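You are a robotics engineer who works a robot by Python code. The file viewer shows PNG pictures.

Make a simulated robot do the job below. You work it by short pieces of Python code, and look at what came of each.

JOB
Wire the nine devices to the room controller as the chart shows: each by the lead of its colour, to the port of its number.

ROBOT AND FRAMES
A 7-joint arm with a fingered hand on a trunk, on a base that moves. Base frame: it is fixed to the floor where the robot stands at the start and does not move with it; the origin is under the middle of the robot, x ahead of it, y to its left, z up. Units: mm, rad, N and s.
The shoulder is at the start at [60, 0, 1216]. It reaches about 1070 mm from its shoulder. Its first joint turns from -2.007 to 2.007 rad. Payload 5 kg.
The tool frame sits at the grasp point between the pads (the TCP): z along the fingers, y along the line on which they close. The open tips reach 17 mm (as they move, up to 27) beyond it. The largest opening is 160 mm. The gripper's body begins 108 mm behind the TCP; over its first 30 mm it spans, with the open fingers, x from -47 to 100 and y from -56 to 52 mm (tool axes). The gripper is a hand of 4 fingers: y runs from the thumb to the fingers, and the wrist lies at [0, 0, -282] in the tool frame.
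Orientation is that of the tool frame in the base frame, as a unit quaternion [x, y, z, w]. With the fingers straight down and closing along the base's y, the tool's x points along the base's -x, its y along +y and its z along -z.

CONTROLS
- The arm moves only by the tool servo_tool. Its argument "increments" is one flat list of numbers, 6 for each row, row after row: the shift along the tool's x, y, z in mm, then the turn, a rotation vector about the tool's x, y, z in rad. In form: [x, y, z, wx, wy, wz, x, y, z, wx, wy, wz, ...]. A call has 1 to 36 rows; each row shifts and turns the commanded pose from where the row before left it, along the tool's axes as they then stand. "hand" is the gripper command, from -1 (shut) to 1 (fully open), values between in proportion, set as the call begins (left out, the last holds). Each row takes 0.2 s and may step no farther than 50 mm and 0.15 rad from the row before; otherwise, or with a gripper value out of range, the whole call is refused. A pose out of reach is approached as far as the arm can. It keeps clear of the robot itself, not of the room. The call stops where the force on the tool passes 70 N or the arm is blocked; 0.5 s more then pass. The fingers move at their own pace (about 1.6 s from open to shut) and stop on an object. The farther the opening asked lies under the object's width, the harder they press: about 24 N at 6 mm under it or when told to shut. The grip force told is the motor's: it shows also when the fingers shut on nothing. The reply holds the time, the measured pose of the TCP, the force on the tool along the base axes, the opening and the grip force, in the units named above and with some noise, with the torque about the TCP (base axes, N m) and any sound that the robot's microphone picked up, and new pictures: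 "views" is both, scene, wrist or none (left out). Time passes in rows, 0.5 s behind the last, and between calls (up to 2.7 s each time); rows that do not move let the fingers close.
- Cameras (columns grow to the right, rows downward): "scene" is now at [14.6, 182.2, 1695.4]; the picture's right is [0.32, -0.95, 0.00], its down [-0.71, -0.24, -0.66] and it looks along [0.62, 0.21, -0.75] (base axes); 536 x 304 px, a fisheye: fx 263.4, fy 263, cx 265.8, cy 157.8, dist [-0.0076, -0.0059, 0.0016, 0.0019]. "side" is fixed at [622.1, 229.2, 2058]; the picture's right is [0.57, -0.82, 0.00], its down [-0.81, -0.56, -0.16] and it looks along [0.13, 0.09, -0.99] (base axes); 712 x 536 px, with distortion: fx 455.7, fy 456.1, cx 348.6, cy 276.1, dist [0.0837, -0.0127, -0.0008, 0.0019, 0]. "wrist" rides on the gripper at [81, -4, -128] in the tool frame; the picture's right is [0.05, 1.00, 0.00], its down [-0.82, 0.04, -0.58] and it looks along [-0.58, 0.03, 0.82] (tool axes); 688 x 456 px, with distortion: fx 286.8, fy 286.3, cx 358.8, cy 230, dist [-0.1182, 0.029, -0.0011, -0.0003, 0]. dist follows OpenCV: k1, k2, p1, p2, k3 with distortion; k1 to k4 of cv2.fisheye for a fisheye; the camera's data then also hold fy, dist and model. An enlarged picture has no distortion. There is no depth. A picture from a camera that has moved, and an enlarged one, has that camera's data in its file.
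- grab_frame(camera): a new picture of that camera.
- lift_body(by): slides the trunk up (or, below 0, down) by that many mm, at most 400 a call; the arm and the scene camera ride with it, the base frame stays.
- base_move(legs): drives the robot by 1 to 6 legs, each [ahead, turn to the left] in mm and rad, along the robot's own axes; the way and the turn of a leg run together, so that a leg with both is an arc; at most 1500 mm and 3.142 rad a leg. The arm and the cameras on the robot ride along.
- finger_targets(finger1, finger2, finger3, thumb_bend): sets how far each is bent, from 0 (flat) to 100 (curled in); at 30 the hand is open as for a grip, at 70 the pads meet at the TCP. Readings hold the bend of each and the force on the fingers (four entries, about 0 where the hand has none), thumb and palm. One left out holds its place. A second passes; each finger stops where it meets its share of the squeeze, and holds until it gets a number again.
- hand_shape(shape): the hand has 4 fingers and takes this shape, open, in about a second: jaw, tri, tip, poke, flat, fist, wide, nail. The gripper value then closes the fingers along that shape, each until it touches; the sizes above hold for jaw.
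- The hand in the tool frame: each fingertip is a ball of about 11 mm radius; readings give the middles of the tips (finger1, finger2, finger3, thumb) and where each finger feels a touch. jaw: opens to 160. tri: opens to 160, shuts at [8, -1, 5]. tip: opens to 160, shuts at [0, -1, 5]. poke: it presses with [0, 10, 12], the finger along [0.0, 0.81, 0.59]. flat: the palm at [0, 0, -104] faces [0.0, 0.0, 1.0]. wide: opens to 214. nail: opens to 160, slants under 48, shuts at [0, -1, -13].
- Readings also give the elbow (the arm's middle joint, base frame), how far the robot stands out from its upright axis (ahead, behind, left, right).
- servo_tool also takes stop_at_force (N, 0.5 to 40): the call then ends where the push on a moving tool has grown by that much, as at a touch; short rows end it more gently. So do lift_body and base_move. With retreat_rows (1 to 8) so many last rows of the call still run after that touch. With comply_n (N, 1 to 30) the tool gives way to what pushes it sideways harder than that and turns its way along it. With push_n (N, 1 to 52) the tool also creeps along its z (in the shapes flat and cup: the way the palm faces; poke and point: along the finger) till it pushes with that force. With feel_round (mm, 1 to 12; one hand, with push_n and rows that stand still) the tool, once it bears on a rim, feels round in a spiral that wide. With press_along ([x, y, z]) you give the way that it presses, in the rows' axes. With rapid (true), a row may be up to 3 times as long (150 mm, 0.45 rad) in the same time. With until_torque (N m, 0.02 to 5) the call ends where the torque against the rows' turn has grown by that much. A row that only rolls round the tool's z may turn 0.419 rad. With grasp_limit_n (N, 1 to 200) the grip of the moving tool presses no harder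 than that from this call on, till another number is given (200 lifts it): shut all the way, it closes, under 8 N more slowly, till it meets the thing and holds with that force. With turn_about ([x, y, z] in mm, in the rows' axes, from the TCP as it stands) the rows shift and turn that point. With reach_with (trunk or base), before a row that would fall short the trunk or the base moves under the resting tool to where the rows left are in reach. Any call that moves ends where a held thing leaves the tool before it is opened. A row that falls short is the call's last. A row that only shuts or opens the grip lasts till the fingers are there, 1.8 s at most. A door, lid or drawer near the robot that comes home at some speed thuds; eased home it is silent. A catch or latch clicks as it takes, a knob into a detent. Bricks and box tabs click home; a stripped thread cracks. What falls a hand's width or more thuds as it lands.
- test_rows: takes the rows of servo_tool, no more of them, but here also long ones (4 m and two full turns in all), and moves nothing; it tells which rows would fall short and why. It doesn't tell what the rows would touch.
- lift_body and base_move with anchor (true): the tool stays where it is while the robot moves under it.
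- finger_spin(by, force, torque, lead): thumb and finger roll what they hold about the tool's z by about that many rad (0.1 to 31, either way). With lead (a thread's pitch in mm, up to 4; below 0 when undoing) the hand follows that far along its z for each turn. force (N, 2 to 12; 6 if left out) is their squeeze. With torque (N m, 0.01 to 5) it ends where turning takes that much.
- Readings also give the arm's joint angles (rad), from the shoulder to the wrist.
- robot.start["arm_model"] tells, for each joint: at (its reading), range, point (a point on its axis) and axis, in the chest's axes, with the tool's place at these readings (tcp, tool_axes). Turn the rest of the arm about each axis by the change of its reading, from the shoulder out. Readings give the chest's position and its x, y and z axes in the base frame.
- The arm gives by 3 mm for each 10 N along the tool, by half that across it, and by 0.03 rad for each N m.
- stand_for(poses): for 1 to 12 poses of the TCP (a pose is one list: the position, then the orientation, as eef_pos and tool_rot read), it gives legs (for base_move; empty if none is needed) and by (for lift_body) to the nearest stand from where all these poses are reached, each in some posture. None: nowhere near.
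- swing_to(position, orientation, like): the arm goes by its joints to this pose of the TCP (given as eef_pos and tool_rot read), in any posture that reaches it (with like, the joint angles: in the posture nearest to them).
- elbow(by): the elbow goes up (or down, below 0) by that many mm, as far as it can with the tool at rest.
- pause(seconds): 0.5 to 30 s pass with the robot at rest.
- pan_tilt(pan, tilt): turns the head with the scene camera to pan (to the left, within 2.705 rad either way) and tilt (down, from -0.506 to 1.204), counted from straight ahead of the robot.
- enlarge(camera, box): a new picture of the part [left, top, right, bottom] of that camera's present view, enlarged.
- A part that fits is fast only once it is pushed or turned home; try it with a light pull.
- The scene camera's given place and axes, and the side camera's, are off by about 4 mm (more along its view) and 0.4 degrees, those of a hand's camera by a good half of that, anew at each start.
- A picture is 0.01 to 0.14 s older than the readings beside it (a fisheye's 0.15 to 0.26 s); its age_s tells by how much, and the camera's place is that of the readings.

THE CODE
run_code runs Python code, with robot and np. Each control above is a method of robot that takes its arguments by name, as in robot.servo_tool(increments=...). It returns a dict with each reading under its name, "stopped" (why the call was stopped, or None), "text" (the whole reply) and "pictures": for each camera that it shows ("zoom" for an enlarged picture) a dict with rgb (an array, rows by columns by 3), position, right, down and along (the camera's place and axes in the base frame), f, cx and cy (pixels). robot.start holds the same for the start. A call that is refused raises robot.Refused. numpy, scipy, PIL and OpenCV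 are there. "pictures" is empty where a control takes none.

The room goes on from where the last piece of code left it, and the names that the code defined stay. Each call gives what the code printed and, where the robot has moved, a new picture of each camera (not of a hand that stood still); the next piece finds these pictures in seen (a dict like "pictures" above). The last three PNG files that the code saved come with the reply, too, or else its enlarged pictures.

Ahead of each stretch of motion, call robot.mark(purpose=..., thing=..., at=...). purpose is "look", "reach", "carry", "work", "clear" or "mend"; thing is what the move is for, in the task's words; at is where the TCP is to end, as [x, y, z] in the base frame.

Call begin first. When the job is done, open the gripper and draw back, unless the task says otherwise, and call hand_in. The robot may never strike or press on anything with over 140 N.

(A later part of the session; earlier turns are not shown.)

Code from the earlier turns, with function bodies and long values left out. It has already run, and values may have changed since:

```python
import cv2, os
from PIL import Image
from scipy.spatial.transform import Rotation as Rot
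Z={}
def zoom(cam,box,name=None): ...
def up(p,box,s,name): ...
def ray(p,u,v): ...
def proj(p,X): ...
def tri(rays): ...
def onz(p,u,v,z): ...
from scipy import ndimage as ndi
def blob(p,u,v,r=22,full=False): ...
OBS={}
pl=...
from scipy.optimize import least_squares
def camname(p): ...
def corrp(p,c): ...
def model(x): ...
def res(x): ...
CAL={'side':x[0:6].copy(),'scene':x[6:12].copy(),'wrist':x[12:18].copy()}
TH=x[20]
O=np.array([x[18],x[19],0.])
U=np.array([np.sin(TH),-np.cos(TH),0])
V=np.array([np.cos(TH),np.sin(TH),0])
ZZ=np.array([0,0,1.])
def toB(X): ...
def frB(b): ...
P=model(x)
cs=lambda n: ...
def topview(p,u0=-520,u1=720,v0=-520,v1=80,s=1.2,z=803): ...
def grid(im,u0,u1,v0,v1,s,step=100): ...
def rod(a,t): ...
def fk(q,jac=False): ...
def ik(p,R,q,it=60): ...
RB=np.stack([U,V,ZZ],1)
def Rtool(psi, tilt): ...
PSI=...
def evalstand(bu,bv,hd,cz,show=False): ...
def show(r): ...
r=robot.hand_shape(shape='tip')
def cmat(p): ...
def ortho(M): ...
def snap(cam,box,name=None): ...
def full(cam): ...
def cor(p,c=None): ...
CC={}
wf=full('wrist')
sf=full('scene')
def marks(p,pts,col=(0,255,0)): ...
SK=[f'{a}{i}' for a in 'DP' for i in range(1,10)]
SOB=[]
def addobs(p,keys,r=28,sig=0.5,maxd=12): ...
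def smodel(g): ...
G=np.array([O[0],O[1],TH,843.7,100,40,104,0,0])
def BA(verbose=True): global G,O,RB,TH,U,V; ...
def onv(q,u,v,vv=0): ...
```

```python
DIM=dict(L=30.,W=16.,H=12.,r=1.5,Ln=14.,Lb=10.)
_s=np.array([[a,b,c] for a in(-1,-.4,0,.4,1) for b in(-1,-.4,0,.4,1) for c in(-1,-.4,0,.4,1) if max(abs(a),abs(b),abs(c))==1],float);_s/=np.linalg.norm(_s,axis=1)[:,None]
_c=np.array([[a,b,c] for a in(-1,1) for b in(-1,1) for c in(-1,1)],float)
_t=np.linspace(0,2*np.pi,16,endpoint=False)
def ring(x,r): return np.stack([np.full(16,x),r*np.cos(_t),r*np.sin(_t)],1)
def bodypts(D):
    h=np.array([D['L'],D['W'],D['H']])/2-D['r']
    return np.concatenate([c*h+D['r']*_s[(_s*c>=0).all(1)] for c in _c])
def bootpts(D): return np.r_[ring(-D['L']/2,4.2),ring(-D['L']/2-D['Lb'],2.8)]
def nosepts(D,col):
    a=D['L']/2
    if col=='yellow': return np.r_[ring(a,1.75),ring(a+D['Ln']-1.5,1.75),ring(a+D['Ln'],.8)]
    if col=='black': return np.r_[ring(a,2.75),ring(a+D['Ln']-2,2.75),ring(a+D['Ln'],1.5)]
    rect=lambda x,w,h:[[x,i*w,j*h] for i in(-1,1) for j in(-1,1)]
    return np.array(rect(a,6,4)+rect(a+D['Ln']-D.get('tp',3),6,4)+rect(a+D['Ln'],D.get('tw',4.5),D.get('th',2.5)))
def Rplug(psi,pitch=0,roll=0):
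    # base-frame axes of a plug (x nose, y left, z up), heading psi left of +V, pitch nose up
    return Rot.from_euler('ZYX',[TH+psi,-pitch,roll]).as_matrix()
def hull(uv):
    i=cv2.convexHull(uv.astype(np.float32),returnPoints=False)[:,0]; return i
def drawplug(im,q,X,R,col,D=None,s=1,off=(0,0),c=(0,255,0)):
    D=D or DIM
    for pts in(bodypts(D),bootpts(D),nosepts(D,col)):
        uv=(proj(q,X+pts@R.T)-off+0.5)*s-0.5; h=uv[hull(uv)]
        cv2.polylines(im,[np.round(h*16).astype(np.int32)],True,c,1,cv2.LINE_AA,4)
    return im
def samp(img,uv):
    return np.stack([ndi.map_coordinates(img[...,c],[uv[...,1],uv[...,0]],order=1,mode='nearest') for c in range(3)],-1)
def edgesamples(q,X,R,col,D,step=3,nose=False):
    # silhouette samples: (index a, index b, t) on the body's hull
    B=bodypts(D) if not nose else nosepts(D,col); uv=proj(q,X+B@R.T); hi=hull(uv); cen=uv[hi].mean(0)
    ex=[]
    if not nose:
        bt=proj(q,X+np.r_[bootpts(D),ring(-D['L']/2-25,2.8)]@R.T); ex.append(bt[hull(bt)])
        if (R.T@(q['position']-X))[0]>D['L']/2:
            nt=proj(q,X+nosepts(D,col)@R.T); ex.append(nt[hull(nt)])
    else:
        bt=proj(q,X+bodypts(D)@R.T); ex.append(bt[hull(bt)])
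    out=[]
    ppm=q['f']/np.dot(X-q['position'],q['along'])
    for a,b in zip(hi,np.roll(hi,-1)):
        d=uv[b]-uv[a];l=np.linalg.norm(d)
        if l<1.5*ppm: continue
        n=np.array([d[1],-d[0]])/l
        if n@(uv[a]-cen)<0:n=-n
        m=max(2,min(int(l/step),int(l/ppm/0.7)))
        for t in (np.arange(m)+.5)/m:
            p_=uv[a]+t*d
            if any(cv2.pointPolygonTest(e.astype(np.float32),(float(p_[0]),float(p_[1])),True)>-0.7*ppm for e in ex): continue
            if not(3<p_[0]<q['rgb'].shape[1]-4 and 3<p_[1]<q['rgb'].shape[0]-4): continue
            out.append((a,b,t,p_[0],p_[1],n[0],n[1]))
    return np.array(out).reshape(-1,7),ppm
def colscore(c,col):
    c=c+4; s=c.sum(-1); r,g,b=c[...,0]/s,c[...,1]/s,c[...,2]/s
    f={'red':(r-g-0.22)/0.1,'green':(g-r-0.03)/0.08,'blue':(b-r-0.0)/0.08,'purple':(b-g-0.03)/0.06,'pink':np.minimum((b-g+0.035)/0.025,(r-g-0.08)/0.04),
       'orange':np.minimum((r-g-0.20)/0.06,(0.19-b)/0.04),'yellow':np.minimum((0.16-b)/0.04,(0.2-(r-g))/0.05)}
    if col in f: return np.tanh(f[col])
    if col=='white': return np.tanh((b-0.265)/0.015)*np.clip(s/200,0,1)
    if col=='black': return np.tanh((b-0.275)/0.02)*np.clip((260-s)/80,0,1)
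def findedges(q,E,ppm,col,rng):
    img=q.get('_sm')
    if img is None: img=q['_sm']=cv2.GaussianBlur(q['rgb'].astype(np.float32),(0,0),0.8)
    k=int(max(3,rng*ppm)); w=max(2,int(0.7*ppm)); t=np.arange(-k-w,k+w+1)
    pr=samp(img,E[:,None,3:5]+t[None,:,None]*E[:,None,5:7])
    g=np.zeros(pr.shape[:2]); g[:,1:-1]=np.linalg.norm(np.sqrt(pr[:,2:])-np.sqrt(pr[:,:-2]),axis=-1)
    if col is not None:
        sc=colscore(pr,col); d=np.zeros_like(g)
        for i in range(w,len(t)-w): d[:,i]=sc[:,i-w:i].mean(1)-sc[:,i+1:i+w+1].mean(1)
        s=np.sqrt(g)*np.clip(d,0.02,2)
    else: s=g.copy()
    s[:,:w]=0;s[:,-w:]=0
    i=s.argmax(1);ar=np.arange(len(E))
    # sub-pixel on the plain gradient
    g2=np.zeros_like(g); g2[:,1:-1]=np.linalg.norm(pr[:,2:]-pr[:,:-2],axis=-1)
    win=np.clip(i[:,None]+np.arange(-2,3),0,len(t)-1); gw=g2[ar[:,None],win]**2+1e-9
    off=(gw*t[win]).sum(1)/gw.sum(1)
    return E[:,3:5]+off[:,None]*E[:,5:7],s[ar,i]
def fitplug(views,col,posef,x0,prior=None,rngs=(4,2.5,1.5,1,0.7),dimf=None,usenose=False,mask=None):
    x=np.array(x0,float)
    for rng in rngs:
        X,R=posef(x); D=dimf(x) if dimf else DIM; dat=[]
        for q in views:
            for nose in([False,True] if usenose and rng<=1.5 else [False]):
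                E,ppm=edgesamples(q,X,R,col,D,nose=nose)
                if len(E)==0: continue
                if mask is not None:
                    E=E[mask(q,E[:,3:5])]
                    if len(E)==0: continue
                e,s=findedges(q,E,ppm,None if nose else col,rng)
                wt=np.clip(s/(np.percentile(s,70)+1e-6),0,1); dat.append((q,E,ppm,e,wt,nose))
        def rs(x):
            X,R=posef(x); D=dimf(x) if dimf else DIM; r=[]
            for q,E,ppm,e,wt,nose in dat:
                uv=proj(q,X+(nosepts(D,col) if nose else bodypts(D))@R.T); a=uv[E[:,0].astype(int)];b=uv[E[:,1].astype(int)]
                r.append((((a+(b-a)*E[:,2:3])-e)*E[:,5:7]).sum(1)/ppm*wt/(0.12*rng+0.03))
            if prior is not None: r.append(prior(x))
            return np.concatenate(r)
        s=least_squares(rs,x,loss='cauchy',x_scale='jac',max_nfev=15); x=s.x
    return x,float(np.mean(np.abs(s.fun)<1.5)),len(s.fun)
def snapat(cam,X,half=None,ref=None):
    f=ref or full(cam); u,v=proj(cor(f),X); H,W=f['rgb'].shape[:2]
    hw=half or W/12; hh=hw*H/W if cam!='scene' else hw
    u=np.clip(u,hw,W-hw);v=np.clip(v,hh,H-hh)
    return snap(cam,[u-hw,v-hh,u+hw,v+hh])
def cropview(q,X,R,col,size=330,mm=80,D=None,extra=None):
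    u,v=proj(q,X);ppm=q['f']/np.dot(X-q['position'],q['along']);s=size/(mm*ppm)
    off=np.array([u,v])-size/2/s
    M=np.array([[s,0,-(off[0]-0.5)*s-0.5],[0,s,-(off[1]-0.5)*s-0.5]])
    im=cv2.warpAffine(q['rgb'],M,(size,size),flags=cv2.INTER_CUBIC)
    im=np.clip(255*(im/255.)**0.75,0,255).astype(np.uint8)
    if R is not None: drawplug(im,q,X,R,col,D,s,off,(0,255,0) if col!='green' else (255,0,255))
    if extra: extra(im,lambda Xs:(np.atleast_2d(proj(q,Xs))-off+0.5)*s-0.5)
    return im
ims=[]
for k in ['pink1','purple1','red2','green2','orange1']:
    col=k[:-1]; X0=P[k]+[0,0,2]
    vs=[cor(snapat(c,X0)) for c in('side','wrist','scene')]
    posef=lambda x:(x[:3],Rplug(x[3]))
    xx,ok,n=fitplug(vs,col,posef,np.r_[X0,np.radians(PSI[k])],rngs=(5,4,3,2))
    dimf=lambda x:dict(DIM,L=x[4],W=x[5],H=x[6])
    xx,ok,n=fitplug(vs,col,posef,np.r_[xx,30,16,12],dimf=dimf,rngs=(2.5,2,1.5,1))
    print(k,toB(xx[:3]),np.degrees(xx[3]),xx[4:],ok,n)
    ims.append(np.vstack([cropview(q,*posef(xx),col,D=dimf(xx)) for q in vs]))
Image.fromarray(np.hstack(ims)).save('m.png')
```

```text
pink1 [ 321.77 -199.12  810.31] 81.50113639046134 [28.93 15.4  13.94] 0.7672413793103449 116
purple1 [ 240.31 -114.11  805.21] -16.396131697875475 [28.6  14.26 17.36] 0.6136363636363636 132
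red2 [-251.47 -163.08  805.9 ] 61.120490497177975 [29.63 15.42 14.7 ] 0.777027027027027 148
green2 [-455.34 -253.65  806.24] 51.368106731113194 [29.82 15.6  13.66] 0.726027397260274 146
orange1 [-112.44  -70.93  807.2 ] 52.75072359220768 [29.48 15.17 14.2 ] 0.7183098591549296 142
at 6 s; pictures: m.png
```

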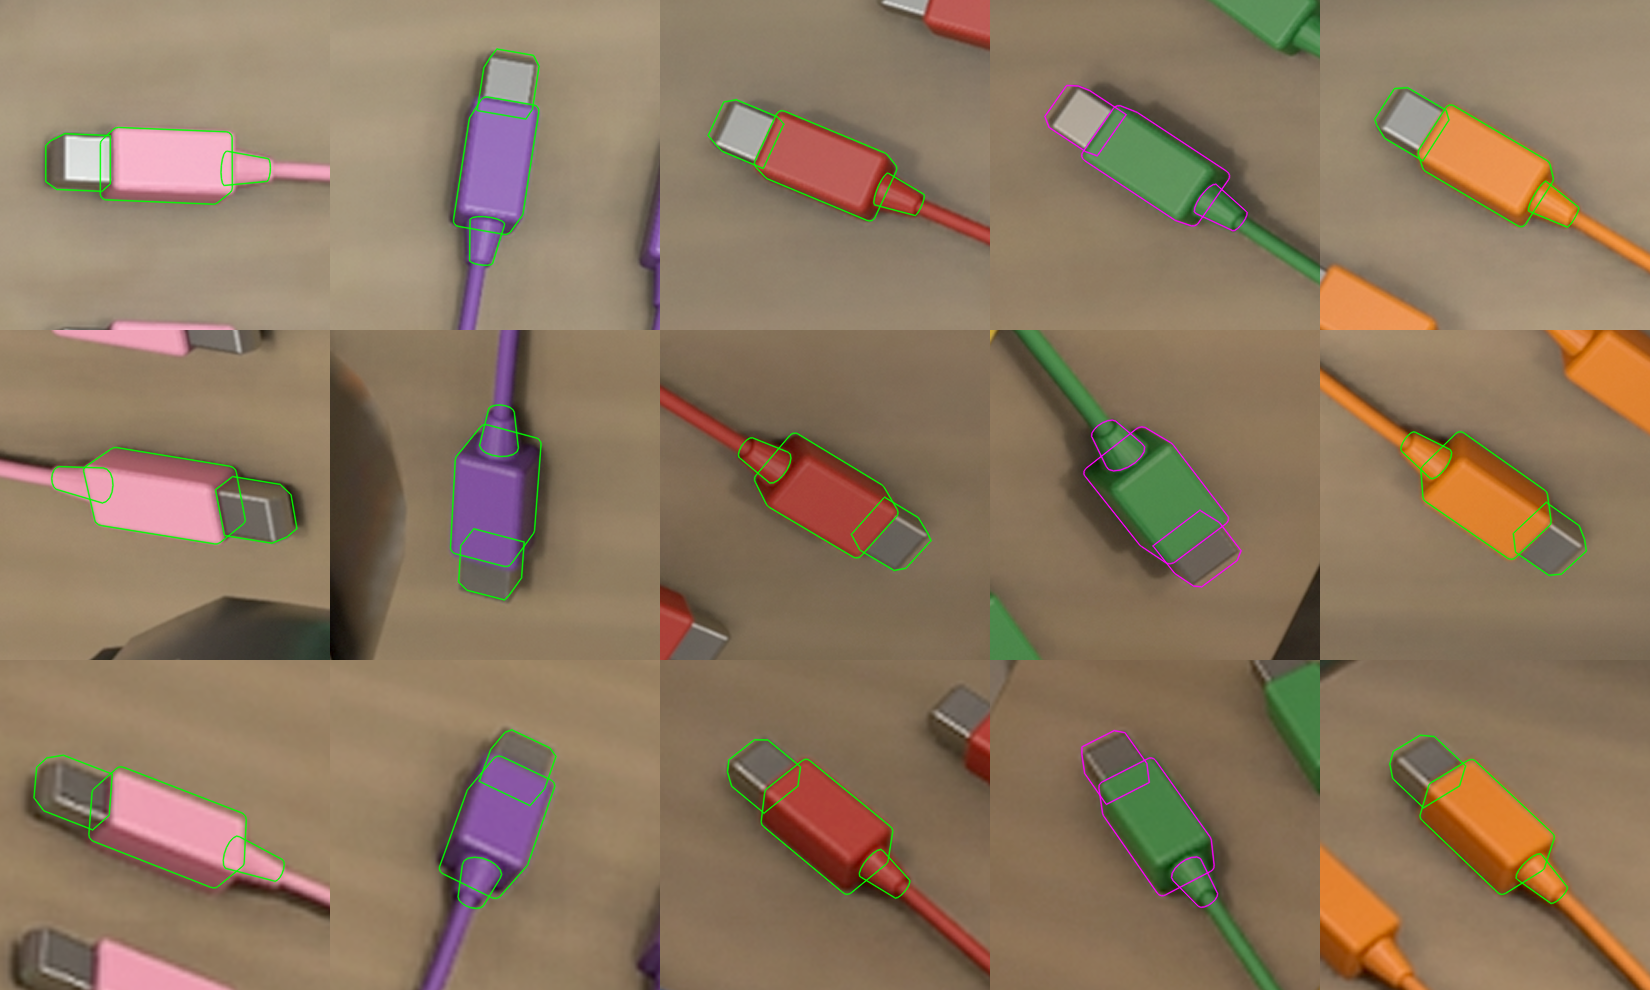

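```python
DIM.update(L=30.,W=15.8,H=14.)
from scipy.spatial.transform import Slerp
from scipy.interpolate import BSpline
ST={'r':r}
def pose(r=None):
    r=r or ST['r']; return np.array(r['eef_pos'],float),Rot.from_quat(r['tool_rot']).as_matrix()
def curve(wps,n=300,blend=0.5):
    # corner-rounded polyline through (p,R) waypoints; orientation as rotation vectors, step by step
    ps=np.array([w[0] for w in wps],float); Rs=Rot.from_matrix([w[1] for w in wps]); m=len(wps)-1
    sl=Slerp(np.arange(m+1),Rs)
    A=np.c_[ps,np.arange(m+1)]
    seg=[np.linalg.norm(ps[i+1]-ps[i])+1e-6 for i in range(m)]
    pts=[A[0]]
    for i in range(1,m):
        d=min(blend*seg[i-1],blend*seg[i],90) 
        if i==m-1: d=min(0.7*seg[i],blend*seg[i-1],90)
        if i==1: d=min(0.7*seg[0],blend*seg[1],90) if m>2 else min(0.7*seg[0],0.7*seg[1],90)
        a=A[i]+(A[i-1]-A[i])*d/seg[i-1]; b=A[i]+(A[i+1]-A[i])*d/seg[i]
        pts+=list(np.linspace(pts[-1],a,30)[1:])
        for t in np.linspace(0,1,30)[1:]: pts.append((1-t)**2*a+2*t*(1-t)*A[i]+t*t*b)
    pts+=list(np.linspace(pts[-1],A[-1],60)[1:]); pts=np.array(pts)
    return pts,sl
def plan(wps,v=40,w=0.12,start=None,nmin=1,ramp=2.5,tail=0):
    p0,R0=start or pose()
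    pts,sl=curve([(p0,R0)]+list(wps)); Rr=sl(np.clip(pts[:,3],0,len(wps)))
    dl=np.linalg.norm(np.diff(pts[:,:3],axis=0),axis=1); da=(Rr[:-1].inv()*Rr[1:]).magnitude()
    s=np.r_[0,np.cumsum(np.maximum(dl/v,da/w)+1e-9)]; S=s[-1]
    for N in range(max(nmin,1),200):
        k=np.arange(N)+0.5; vel=np.minimum(1,np.minimum(k,N-k)/ramp+0.1)
        if vel.sum()>=S: break
    si=np.cumsum(vel)/vel.sum()*S
    out=[];pp,Rp=p0,R0
    for a in si:
        c=np.array([np.interp(a,s,pts[:,j]) for j in range(4)]); R=sl(np.clip(c[3],0,len(wps))).as_matrix()
        out.append(np.r_[Rp.T@(c[:3]-pp),Rot.from_matrix(Rp.T@R).as_rotvec()]); pp,Rp=c[:3],R
    out+= [np.zeros(6)]*tail
    return np.array(out)
def flat(rows): return [float(round(a,5)) for a in np.ravel(rows)]
def brief(r):
    p,R=pose(r); F=np.array(r['contact_force'])
    print(f"t={r['time']} tcpB={toB(p)} F_B={RB.T@F} w={r['gripper_width']} gf={r['grip_force']} ff={r['finger forces']} q={np.array(r['joint angles'])} stop={r['stopped']}")
    known=('time','eef_pos','tool_rot','contact_force','moment','gripper_width','grip_force','shape','bend','finger forces','fingertips','joint angles','elbow','trunk travel','robot x','stands out','chest','head pan')
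    for l in r['text'].split('\n'):
        if not l.startswith(known): print('   >',l)
def servo(rows,**kw):
    r=robot.servo_tool(increments=flat(rows),**kw); ST['r']=r; return r
def go(wps,v=40,w=0.12,test=True,nmin=1,tail=0,quiet=False,**kw):
    rows=plan(wps,v,w,nmin=nmin,tail=tail)
    if len(rows)>36: rows=plan(wps,49,0.147,ramp=1.5)
    assert len(rows)<=36,len(rows)
    if test:
        t=robot.test_rows(increments=flat(rows))
        ST['test']=t
        if test=='only': print(len(rows),t['text']); return
    r=servo(rows,**kw)
    p,R=pose(r)
    if not quiet:
        brief(r); print('   err',RB.T@(p-wps[-1][0]),RB.T@Rot.from_matrix(R@wps[-1][1].T).as_rotvec()*1000,'rows',len(rows))
    return r
def mark(purpose,thing,at): robot.mark(purpose=purpose,thing=thing,at=[float(a) for a in at])
TILT=np.radians(38)
def Rt(psi,tilt=None,roll=0.): return RB@Rtool(psi,TILT if tilt is None else tilt)@Rot.from_rotvec([roll,0,0]).as_matrix()
PL={}
def locate(k,cams=('side',),X0=None,psi=None,z=None,rngs=(5,3,2,1.2),ret=False):
    col=k[:-1]
    if X0 is None: X0,psi=PL[k]
    vs=[cor(snapat(c,X0)) for c in cams]
    z=ZT+7 if z is None else z
    posef=lambda x:(x[:3],Rplug(x[3]))
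    xx,ok,n=fitplug(vs,col,posef,np.r_[X0,psi],prior=lambda x:np.array([(x[2]-z)/0.05]),rngs=rngs)
    PL[k]=(xx[:3],xx[3]); print(k,toB(xx[:3]),round(np.degrees(xx[3]),1),round(ok,2),n)
    return np.vstack([cropview(q,*posef(xx),col,size=260) for q in vs])
ZT=800.
for k in pl: PL[k]=(np.r_[P[k][:2],807.],np.radians(PSI[k]))
ims=[locate(k) for k in pl if k not in('blue1','blue2')]+[locate(k,('wrist',)) for k in('blue1','blue2')]
Image.fromarray(np.vstack([np.hstack(ims[i:i+6]) for i in(0,6,12)])).save('m.png')
X,psi=PL['white1']; R=Rt(psi)
go([(X+[0,0,110]-60*Rplug(psi)[:,0],R)],test='only')
print(ST['test'].keys())
```

```text
yellow1 [-365.87  -71.    807.  ] -7.5 0.72 53
yellow2 [-317.78  -87.76  807.  ] -0.2 0.56 52
green1 [-427.76 -214.52  807.  ] 47.8 0.66 53
green2 [-455.07 -253.93  807.  ] 50.9 0.61 54
red1 [-207.84 -130.39  807.  ] 67.5 0.59 54
red2 [-251.22 -163.5   807.  ] 59.7 0.71 55
orange1 [-112.39  -71.02  807.  ] 51.9 0.55 51
orange2 [-143.43 -107.75  807.  ] 52.7 0.53 51
white1 [ 78.63 -91.85 807.  ] -24.6 0.94 52
white2 [ 123.53 -112.53  807.  ] -21.9 0.9 52
purple1 [ 239.38 -114.67  807.  ] -16.7 0.55 53
purple2 [ 284.08 -130.61  807.  ] -20.3 0.6 52
pink1 [ 322.77 -198.65  807.  ] 81.8 0.93 44
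pink2 [ 315.61 -246.2   807.  ] 81.5 0.93 44
black1 [ 373.59 -350.56  807.  ] -126.6 0.96 56
black2 [ 346.97 -385.94  807.  ] -126.5 0.95 56
blue1 [-294.18 -228.45  806.99] 94.6 0.93 73
blue2 [-289.37 -275.    806.99] 95.9 0.92 75
12 every row is in reach
fingertips at the last pose, as now bent (base frame): [[857.0, 459.0, 906.0], [896.0, 442.0, 914.0], [900.0, 475.0, 945.0], [946.0, 266.0, 915.0]]
dict_keys(['stopped', 'text', 'every row is in reach', 'fingertips at the last pose, as now bent (base frame)', 'pictures'])
at 6 s; pictures: scene, wrist, side, m.png
```

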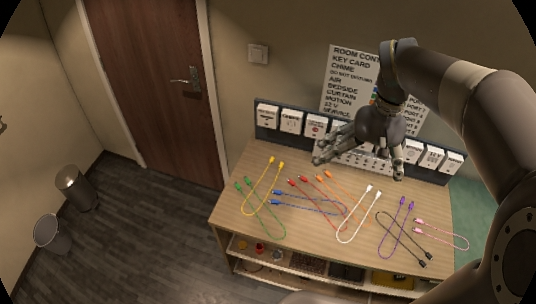

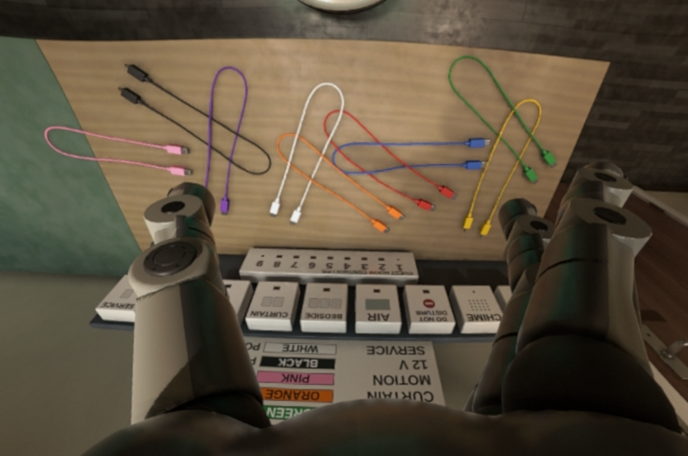

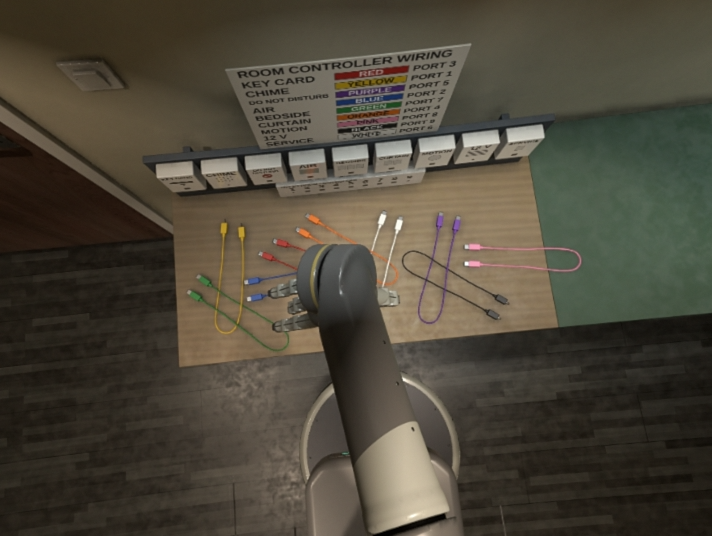

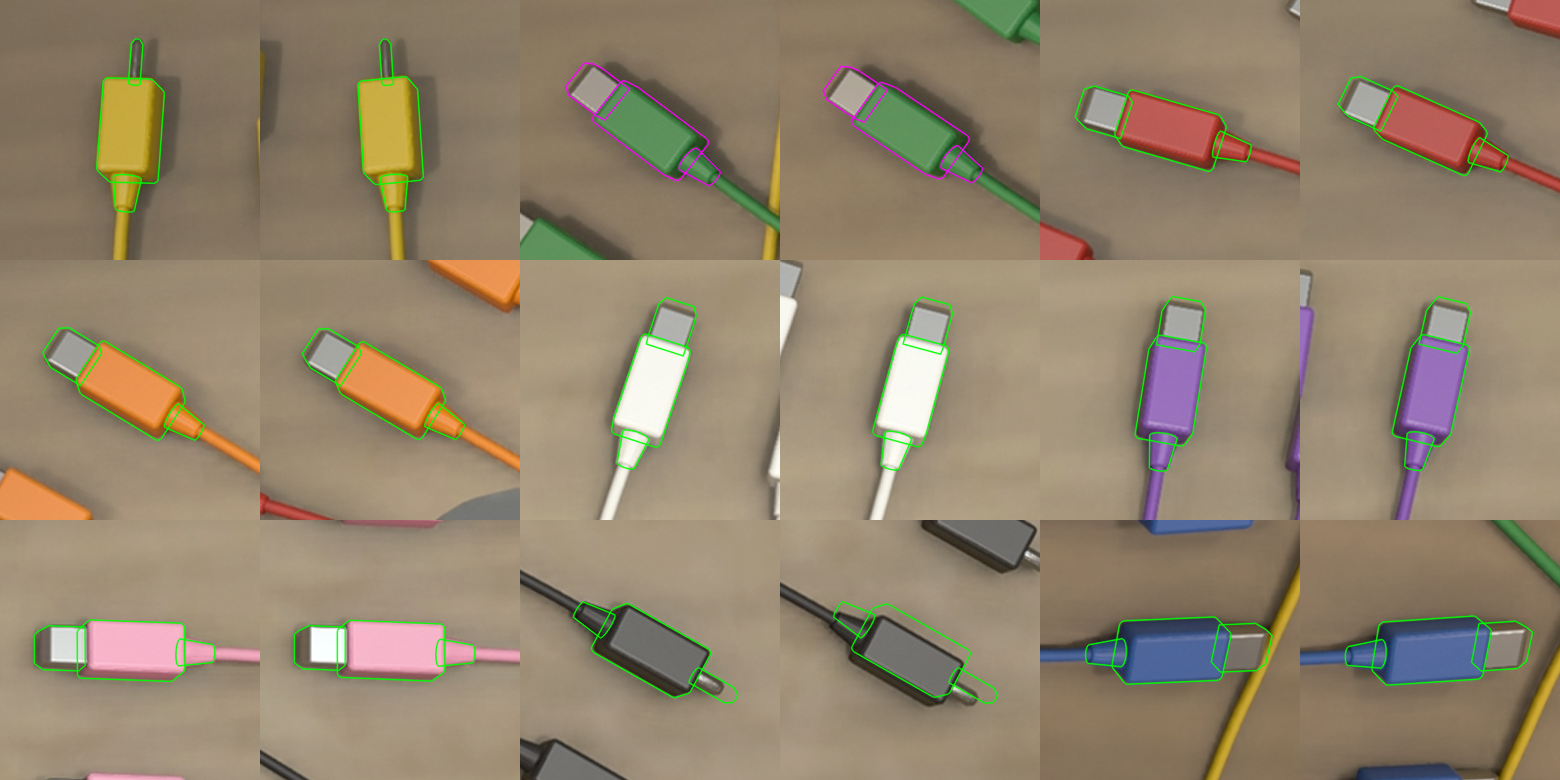

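```python
X,psi=PL['white1']; R=Rt(psi)
mark('reach','white lead, plug for port 6',X)
r=robot.lift_body(by=-300); ST['r']=r; brief(r); print(r['fingertips'])
pre=X-R[:,2]*95
go([(pre,R)],hand=-0.68,test=False)
print(ST['r']['fingertips'],ST['r']['bend'],ST['r']['elbow'])
```

```text
t=10.1 tcpB=[ -52.64 -363.67  927.2 ] F_B=[-0.65  0.17 -0.2 ] w=160.0 gf=0.1 ff=[0.0, 0.1, 0.0, 0.0, 0.0, 0.0] q=[ 0.01 -0.05  0.2   1.97 -0.41  1.45 -1.8 ] stop=None
[[29.4, 124.7, -15.5], [0.0, 89.8, 5.4], [-29.2, 124.5, -14.3], [-0.3, -93.5, 4.1]]
t=12.3 tcpB=[  54.99 -144.4   881.5 ] F_B=[0.2  0.23 0.2 ] w=42.7 gf=0.1 ff=[0.0, 0.0, 0.0, 0.1, 0.0, 0.1] q=[-0.03  0.18  0.07  1.98 -0.87  0.57 -0.64] stop=None
   > joints allow a turn about the tool's z of: [5.411, -2.443]
   err [ 0.67  0.64 -0.36] [ 1.44  3.25 -1.18] rows 9
[[29.4, 124.7, -15.5], [0.4, 25.7, 6.6], [-29.2, 124.5, -14.3], [-0.1, -40.6, 3.9]] [2.0, 62.0, 2.0, 56.0] [512.1, 51.3, 1289.3]
at 12 s; pictures: scene, wrist, side
```

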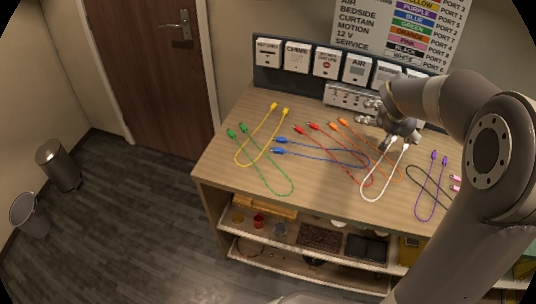

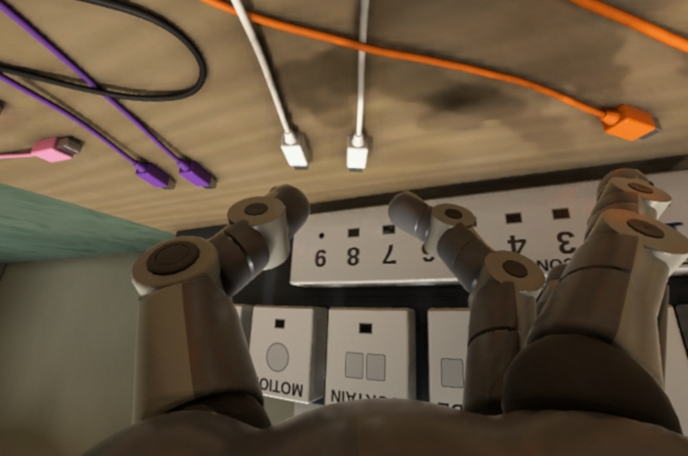

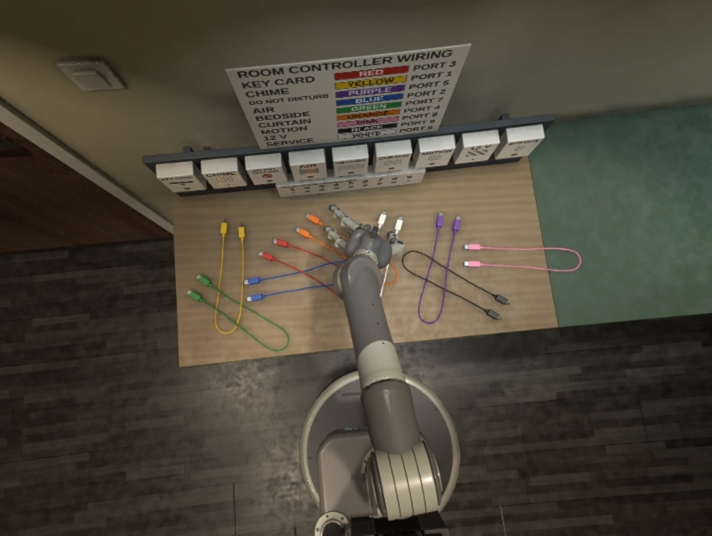

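```python
r=robot.pause(seconds=0.5); ST['r']=r; brief(r); print(r['fingertips'],r['bend'])
wf=full('wrist')
snap('wrist',[200,140,540,365],'f1')
print(toB(cor(wf)['position']))
Image.fromarray(np.clip(255*(cv2.resize(Z['f1']['rgb'],None,fx=2,fy=2,interpolation=cv2.INTER_CUBIC)/255.)**0.7,0,255).astype(np.uint8)).save('m.png')
p,R=pose()
a=snapat('scene',p); b=snapat('side',p,45)
Image.fromarray(np.hstack([a['rgb'],b['rgb'][:536]])).save('m2.png')
```

```text
t=13.1 tcpB=[  55.18 -144.18  881.1 ] F_B=[0.67 0.61 0.  ] w=21.2 gf=0.1 ff=[0.0, 0.0, 0.0, 0.0, 0.1, 0.1] q=[-0.03  0.18  0.07  1.98 -0.87  0.57 -0.64] stop=None
   > mean force: [0.06, 0.0, 0.09]
[[29.5, 119.8, -10.5], [-0.1, 8.7, 1.1], [-30.2, 119.6, -11.0], [-0.5, -19.5, 2.7]] [6.0, 72.0, 6.0, 64.0]
[  -3.11 -276.01  931.66]
at 13 s; pictures: scene, wrist, side, m.png, m2.png
```

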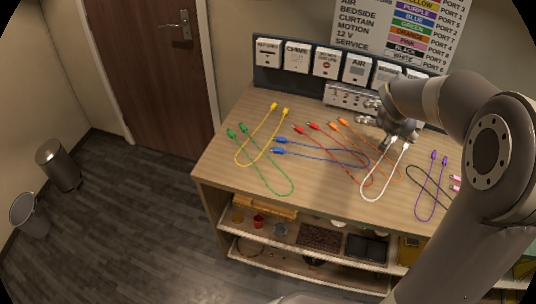

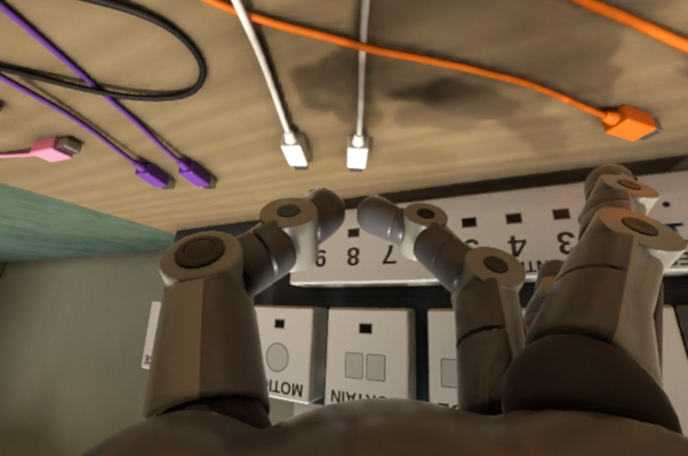

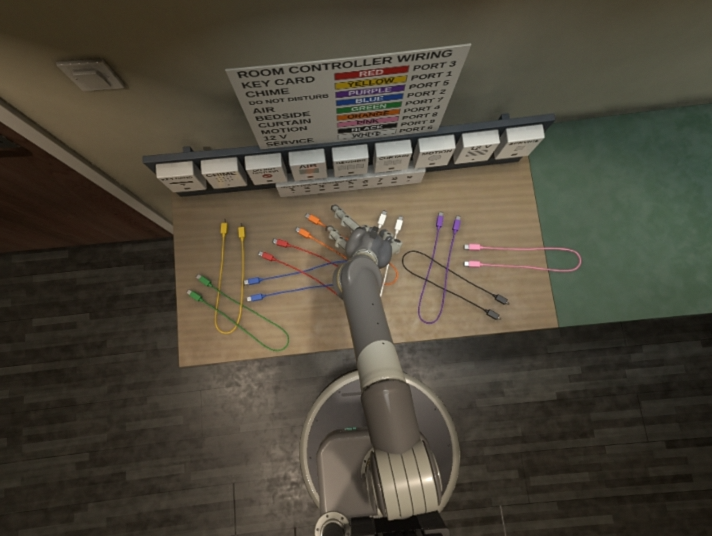

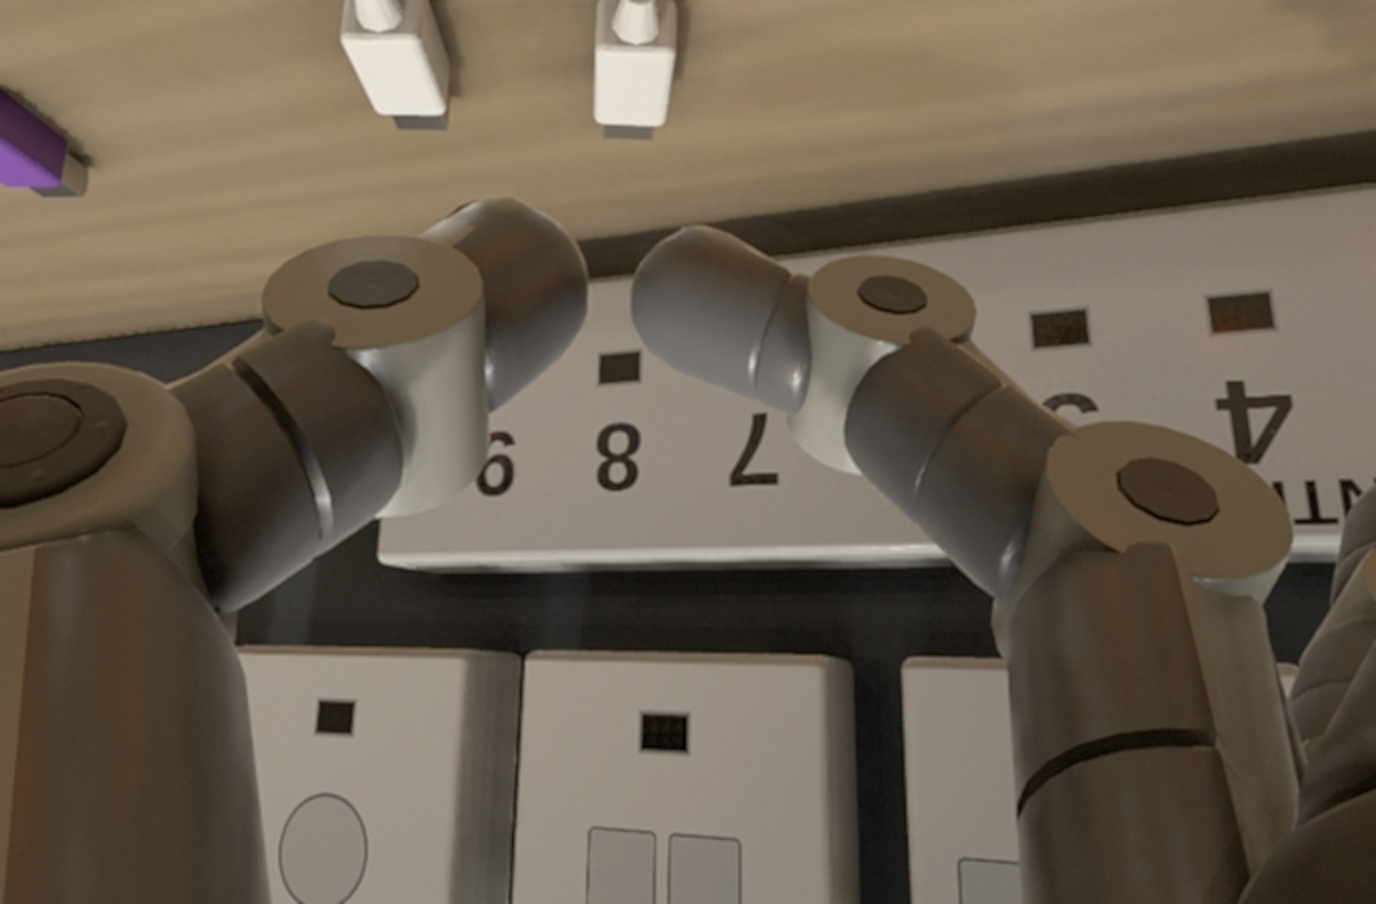

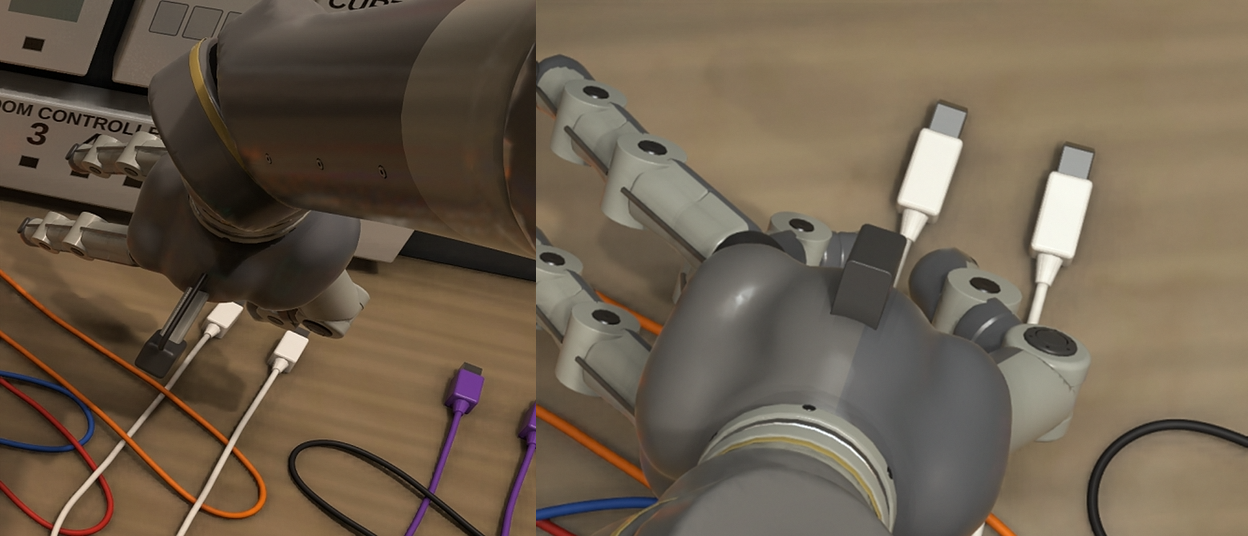

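```python
r=robot.pause(seconds=0.5); ST['r']=r; print(r['text'])
```

```text
time: 13.6
eef_pos: [920.9, 354.4, 881.1]
tool_rot: [-0.134, 0.936, 0.047, 0.322]
contact_force: [0.2, 0.4, -0.1]
mean force: [0.19, -0.16, 0.07]
moment: [-0.02, 0.02, 0.02]
gripper_width: 26.7
grip_force: 0.0
shape: tip
bend: [1.0, 64.0, 2.0, 63.0]
finger forces: [0.0, 0.0, 0.0, 0.0, 0.1, 0.0]
fingertips: [[30.6, 124.8, -14.5], [-0.2, 23.1, 5.6], [-30.3, 123.5, -15.2], [0.3, -24.9, 3.5]]
joint angles: [-0.033, 0.183, 0.07, 1.977, -0.873, 0.567, -0.635]
elbow: [512.1, 51.3, 1289.3]
trunk travel left (down, up): [-525.0, 465.0]
robot x, y, heading: [389.2, -60.0, 0.705]
stands out: [754.0, 302.0, 345.0, 345.0]
chest position: [387.4, -61.6, 916.9]
chest axes: [[0.7647, 0.6444, -0.0001], [-0.6444, 0.7647, -0.0001], [0.0, 0.0001, 1.0]]
head pan, tilt: [0.33, 0.853]
at 14 s; pictures: scene, wrist, side
```

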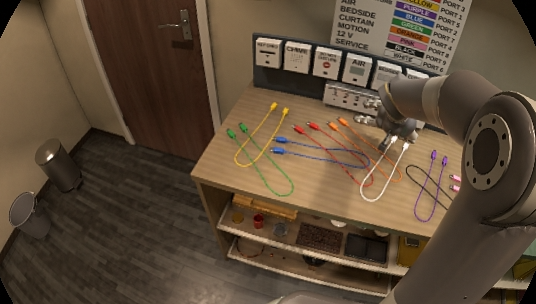

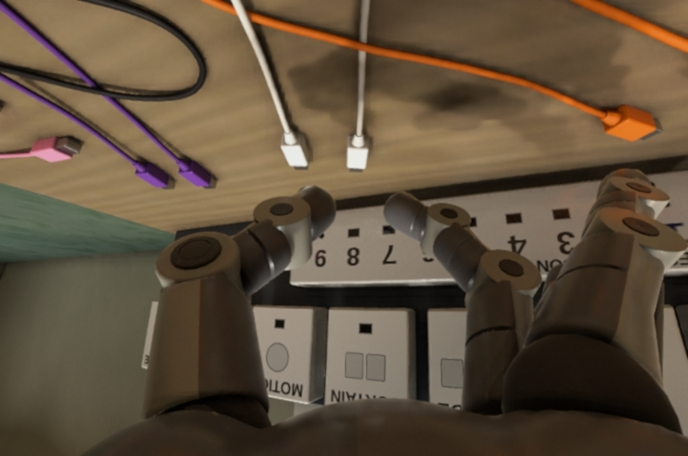

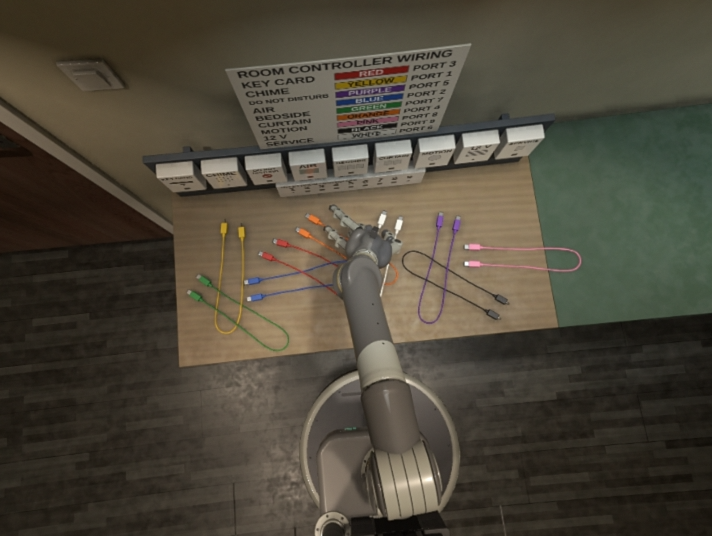

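```python
wf=full('wrist'); q=cor(wf); p,R=pose()
def toolpt(q,u,v,xx):
    o,d=ray(q,u,v); o=R.T@(o-p); d=R.T@d; return o+d*(xx-o[0])/d[0]
for n,(u,v,xx) in {'f2 DIP':(449,214,11),'f2 PIP':(511,268,12),'th DIP':(279,209,12),'th PIP':(196,254,14),'f1 DIP':(638,187,41),'f1 PIP':(648,228,42)}.items(): print(n,toolpt(q,u,v,xx))
print('cam in tool',R.T@(wf['position']-p),R.T@(q['position']-p))
for k in ['P9','P8','P7','P4','P3','D6','D7']:
    s=snapat('wrist',P[k],ref=wf); print(addobs(s,[k],45,0.8,30))
sf=full('scene')
for ks in (['P1','P2','P3'],['D1','D2'],['D3','D4']):
    s=snapat('scene',np.mean([P[k] for k in ks],0),ref=sf); print(addobs(s,ks,22,0.5,12))
BA()
ims=[]
for k in ['white1','white2','orange1','purple1']:
    col=k[:-1]; X0,psi=PL[k]
    vs=[cor(snapat(c,X0)) for c in('side','wrist')]
    posef=lambda x:(x[:3],Rplug(x[3]))
    dimf=lambda x:dict(DIM,L=x[4],W=x[5],H=x[6])
    xx,ok,n=fitplug(vs,col,posef,np.r_[X0,psi],rngs=(3,2))
    xx,ok,n=fitplug(vs,col,posef,np.r_[xx,30,16,14],dimf=dimf,rngs=(1.5,1,0.7))
    print(k,toB(xx[:3]),np.degrees(xx[3]),xx[4:],ok,n)
    ims.append(np.vstack([cropview(q,*posef(xx),col,size=420,mm=60,D=dimf(xx)) for q in vs]))
Image.fromarray(np.hstack(ims)).save('m.png')
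```

```text
f2 DIP [ 11.    45.91 -12.16]
f2 PIP [ 12.    60.2  -51.07]
th DIP [ 12.   -35.05 -15.66]
th PIP [ 14.   -57.53 -51.81]
f1 DIP [ 41.   115.09 -32.64]
f1 PIP [ 42.    88.1  -65.12]
cam in tool [  82.16   -2.04 -128.6 ] [  82.41   -1.98 -128.5 ]
[('P9', np.float64(8.6), np.float64(2.1))]
[('P8', np.float64(7.6), np.float64(-1.4))]
[('P7', np.float64(4.8), np.float64(0.7))]
[('P4', np.float64(5.4), np.float64(-3.1))]
[('P3', np.float64(4.3), np.float64(-3.8))]
[('D6', np.float64(9.4), np.float64(0.8))]
[('D7', np.float64(6.4), np.float64(1.5))]
[('P1', np.float64(-0.4), np.float64(0.5)), ('P2', np.float64(-0.4), np.float64(0.4)), ('P3', np.float64(-0.3), np.float64(0.5))]
[('D1', np.float64(-0.3), np.float64(0.3)), ('D2', np.float64(-0.1), np.float64(0.5))]
[('D3', np.float64(-0.0), np.float64(0.5)), ('D4', np.float64(0.1), np.float64(0.7))]
cost 18.26364049560094 167
side [-1.26 -0.02  1.85] [ 5.64 -5.28 -1.37] +- [1.55 1.94 0.96] [1.66 1.07 1.24]
scene [ 1.34 -1.57 -2.19] [-2.51  1.64 -7.85] +- [1.52 1.61 1.05] [1.4  1.31 1.11]
wrist [-0.77  0.28  0.13] [-4.23  3.06  2.28] +- [0.89 0.85 0.66] [0.9  0.57 0.84]
[994.05 491.74   0.72 846.09 100.15  40.   103.99  -0.26  -0.  ] 0.7167675110857734 +- [0.68 0.78 0.   0.77 0.22 0.01 0.04 0.23 0.08]
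white1 [ 78.03 -93.51 808.6 ] -24.89537582580181 [27.04 15.65 14.66] 0.9328358208955224 134
white2 [ 123.23 -113.56  807.57] -21.235581318905023 [29.85 15.51 14.32] 0.9517241379310345 145
orange1 [-114.47  -69.29  805.97] 53.073331519828194 [30.33 15.66 14.02] 0.8047337278106509 169
purple1 [ 239.1  -115.26  808.11] -16.595404606511757 [30.23 14.97 14.3 ] 0.6772151898734177 158
at 14 s; pictures: m.png
```

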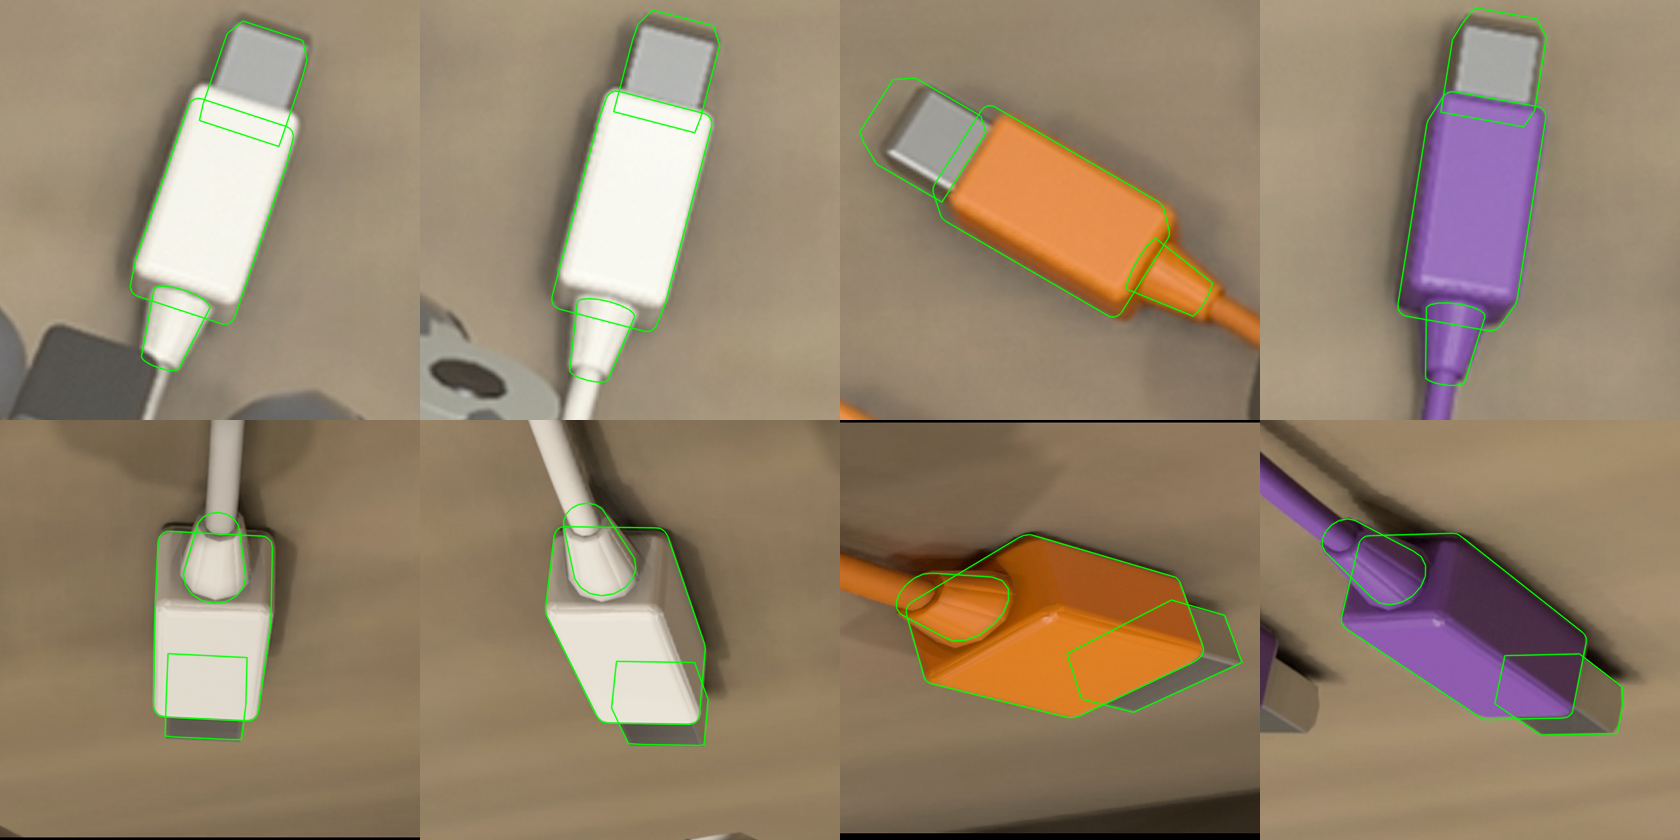

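```python
np.set_printoptions(precision=3)
def camtool(pic,r):
    p,R=pose(r); return R.T@(pic['position']-p), (R.T@cmat(pic)).T
print(*camtool(robot.start['pictures']['wrist'],robot.start),sep='\n')
for i in range(3):
    g=robot.grab_frame(camera='wrist'); w=g['pictures']['wrist']; print(w['position'],w['along'],w['right'],g['text'])
print(*camtool(w,ST['r']),sep='\n')
pp,RR=fk(np.array(ST['r']['joint angles'])); Rc=np.array(ST['r']['chest axes']).T
print(Rc@pp+ST['r']['chest position'],pose()[0], Rot.from_matrix(Rc@RR@pose()[1].T).as_rotvec())
print(Rot.from_quat(ST['r']['tool_rot']).as_matrix(),np.linalg.norm(ST['r']['tool_rot']))
np.set_printoptions(precision=2)
```

```text
[  83.154   -3.8   -126.834]
[[ 0.05   0.999 -0.001]
 [-0.814  0.04  -0.579]
 [-0.578  0.03   0.815]]
[783.4 311.9 931.9] [ 0.91   0.299 -0.287] [-0.321  0.947 -0.03 ] taken
[783.4 311.9 931.9] [ 0.91   0.299 -0.287] [-0.321  0.947 -0.03 ] taken
[783.4 311.9 931.9] [ 0.91   0.299 -0.287] [-0.321  0.947 -0.03 ] taken
[  82.159   -2.045 -128.603]
[[ 0.052  0.999 -0.   ]
 [-0.815  0.042 -0.578]
 [-0.578  0.031  0.816]]
[920.338 354.474 883.328] [920.9 354.4 881.1] [ 0.003 -0.003  0.001]
[[-0.757 -0.281  0.59 ]
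 [-0.221  0.96   0.174]
 [-0.615  0.002 -0.788]] 0.9999724996218646
at 14 s; pictures: none, as the robot has not moved
```

```python
s=snap('wrist',[285,160,445,266]); q=cor(s); p,R=pose()
im=np.clip(255*(cv2.resize(s['rgb'],None,fx=2,fy=2,interpolation=cv2.INTER_CUBIC)/255.)**0.6,0,255).astype(np.uint8)
sph=np.random.RandomState(0).randn(3000,3);sph/=np.linalg.norm(sph,axis=1)[:,None]
def drawball(im,q,C,r,s,c):
    uv=(proj(q,C+r*sph)+0.5)*s-0.5; cv2.polylines(im,[np.round(uv[hull(uv)]*16).astype(np.int32)],True,c,1,cv2.LINE_AA,4)
ft=np.array(ST['r']['fingertips'])
p2=s['position']-R@np.array([81,-4,-128.])
for i,rr in((1,11),(3,12)):
    drawball(im,q,p+R@ft[i],rr,2,(0,255,0)); drawball(im,q,p2+R@ft[i],rr,2,(255,0,0))
Image.fromarray(im).save('m.png')
```

```text
at 14 s; pictures: m.png
```

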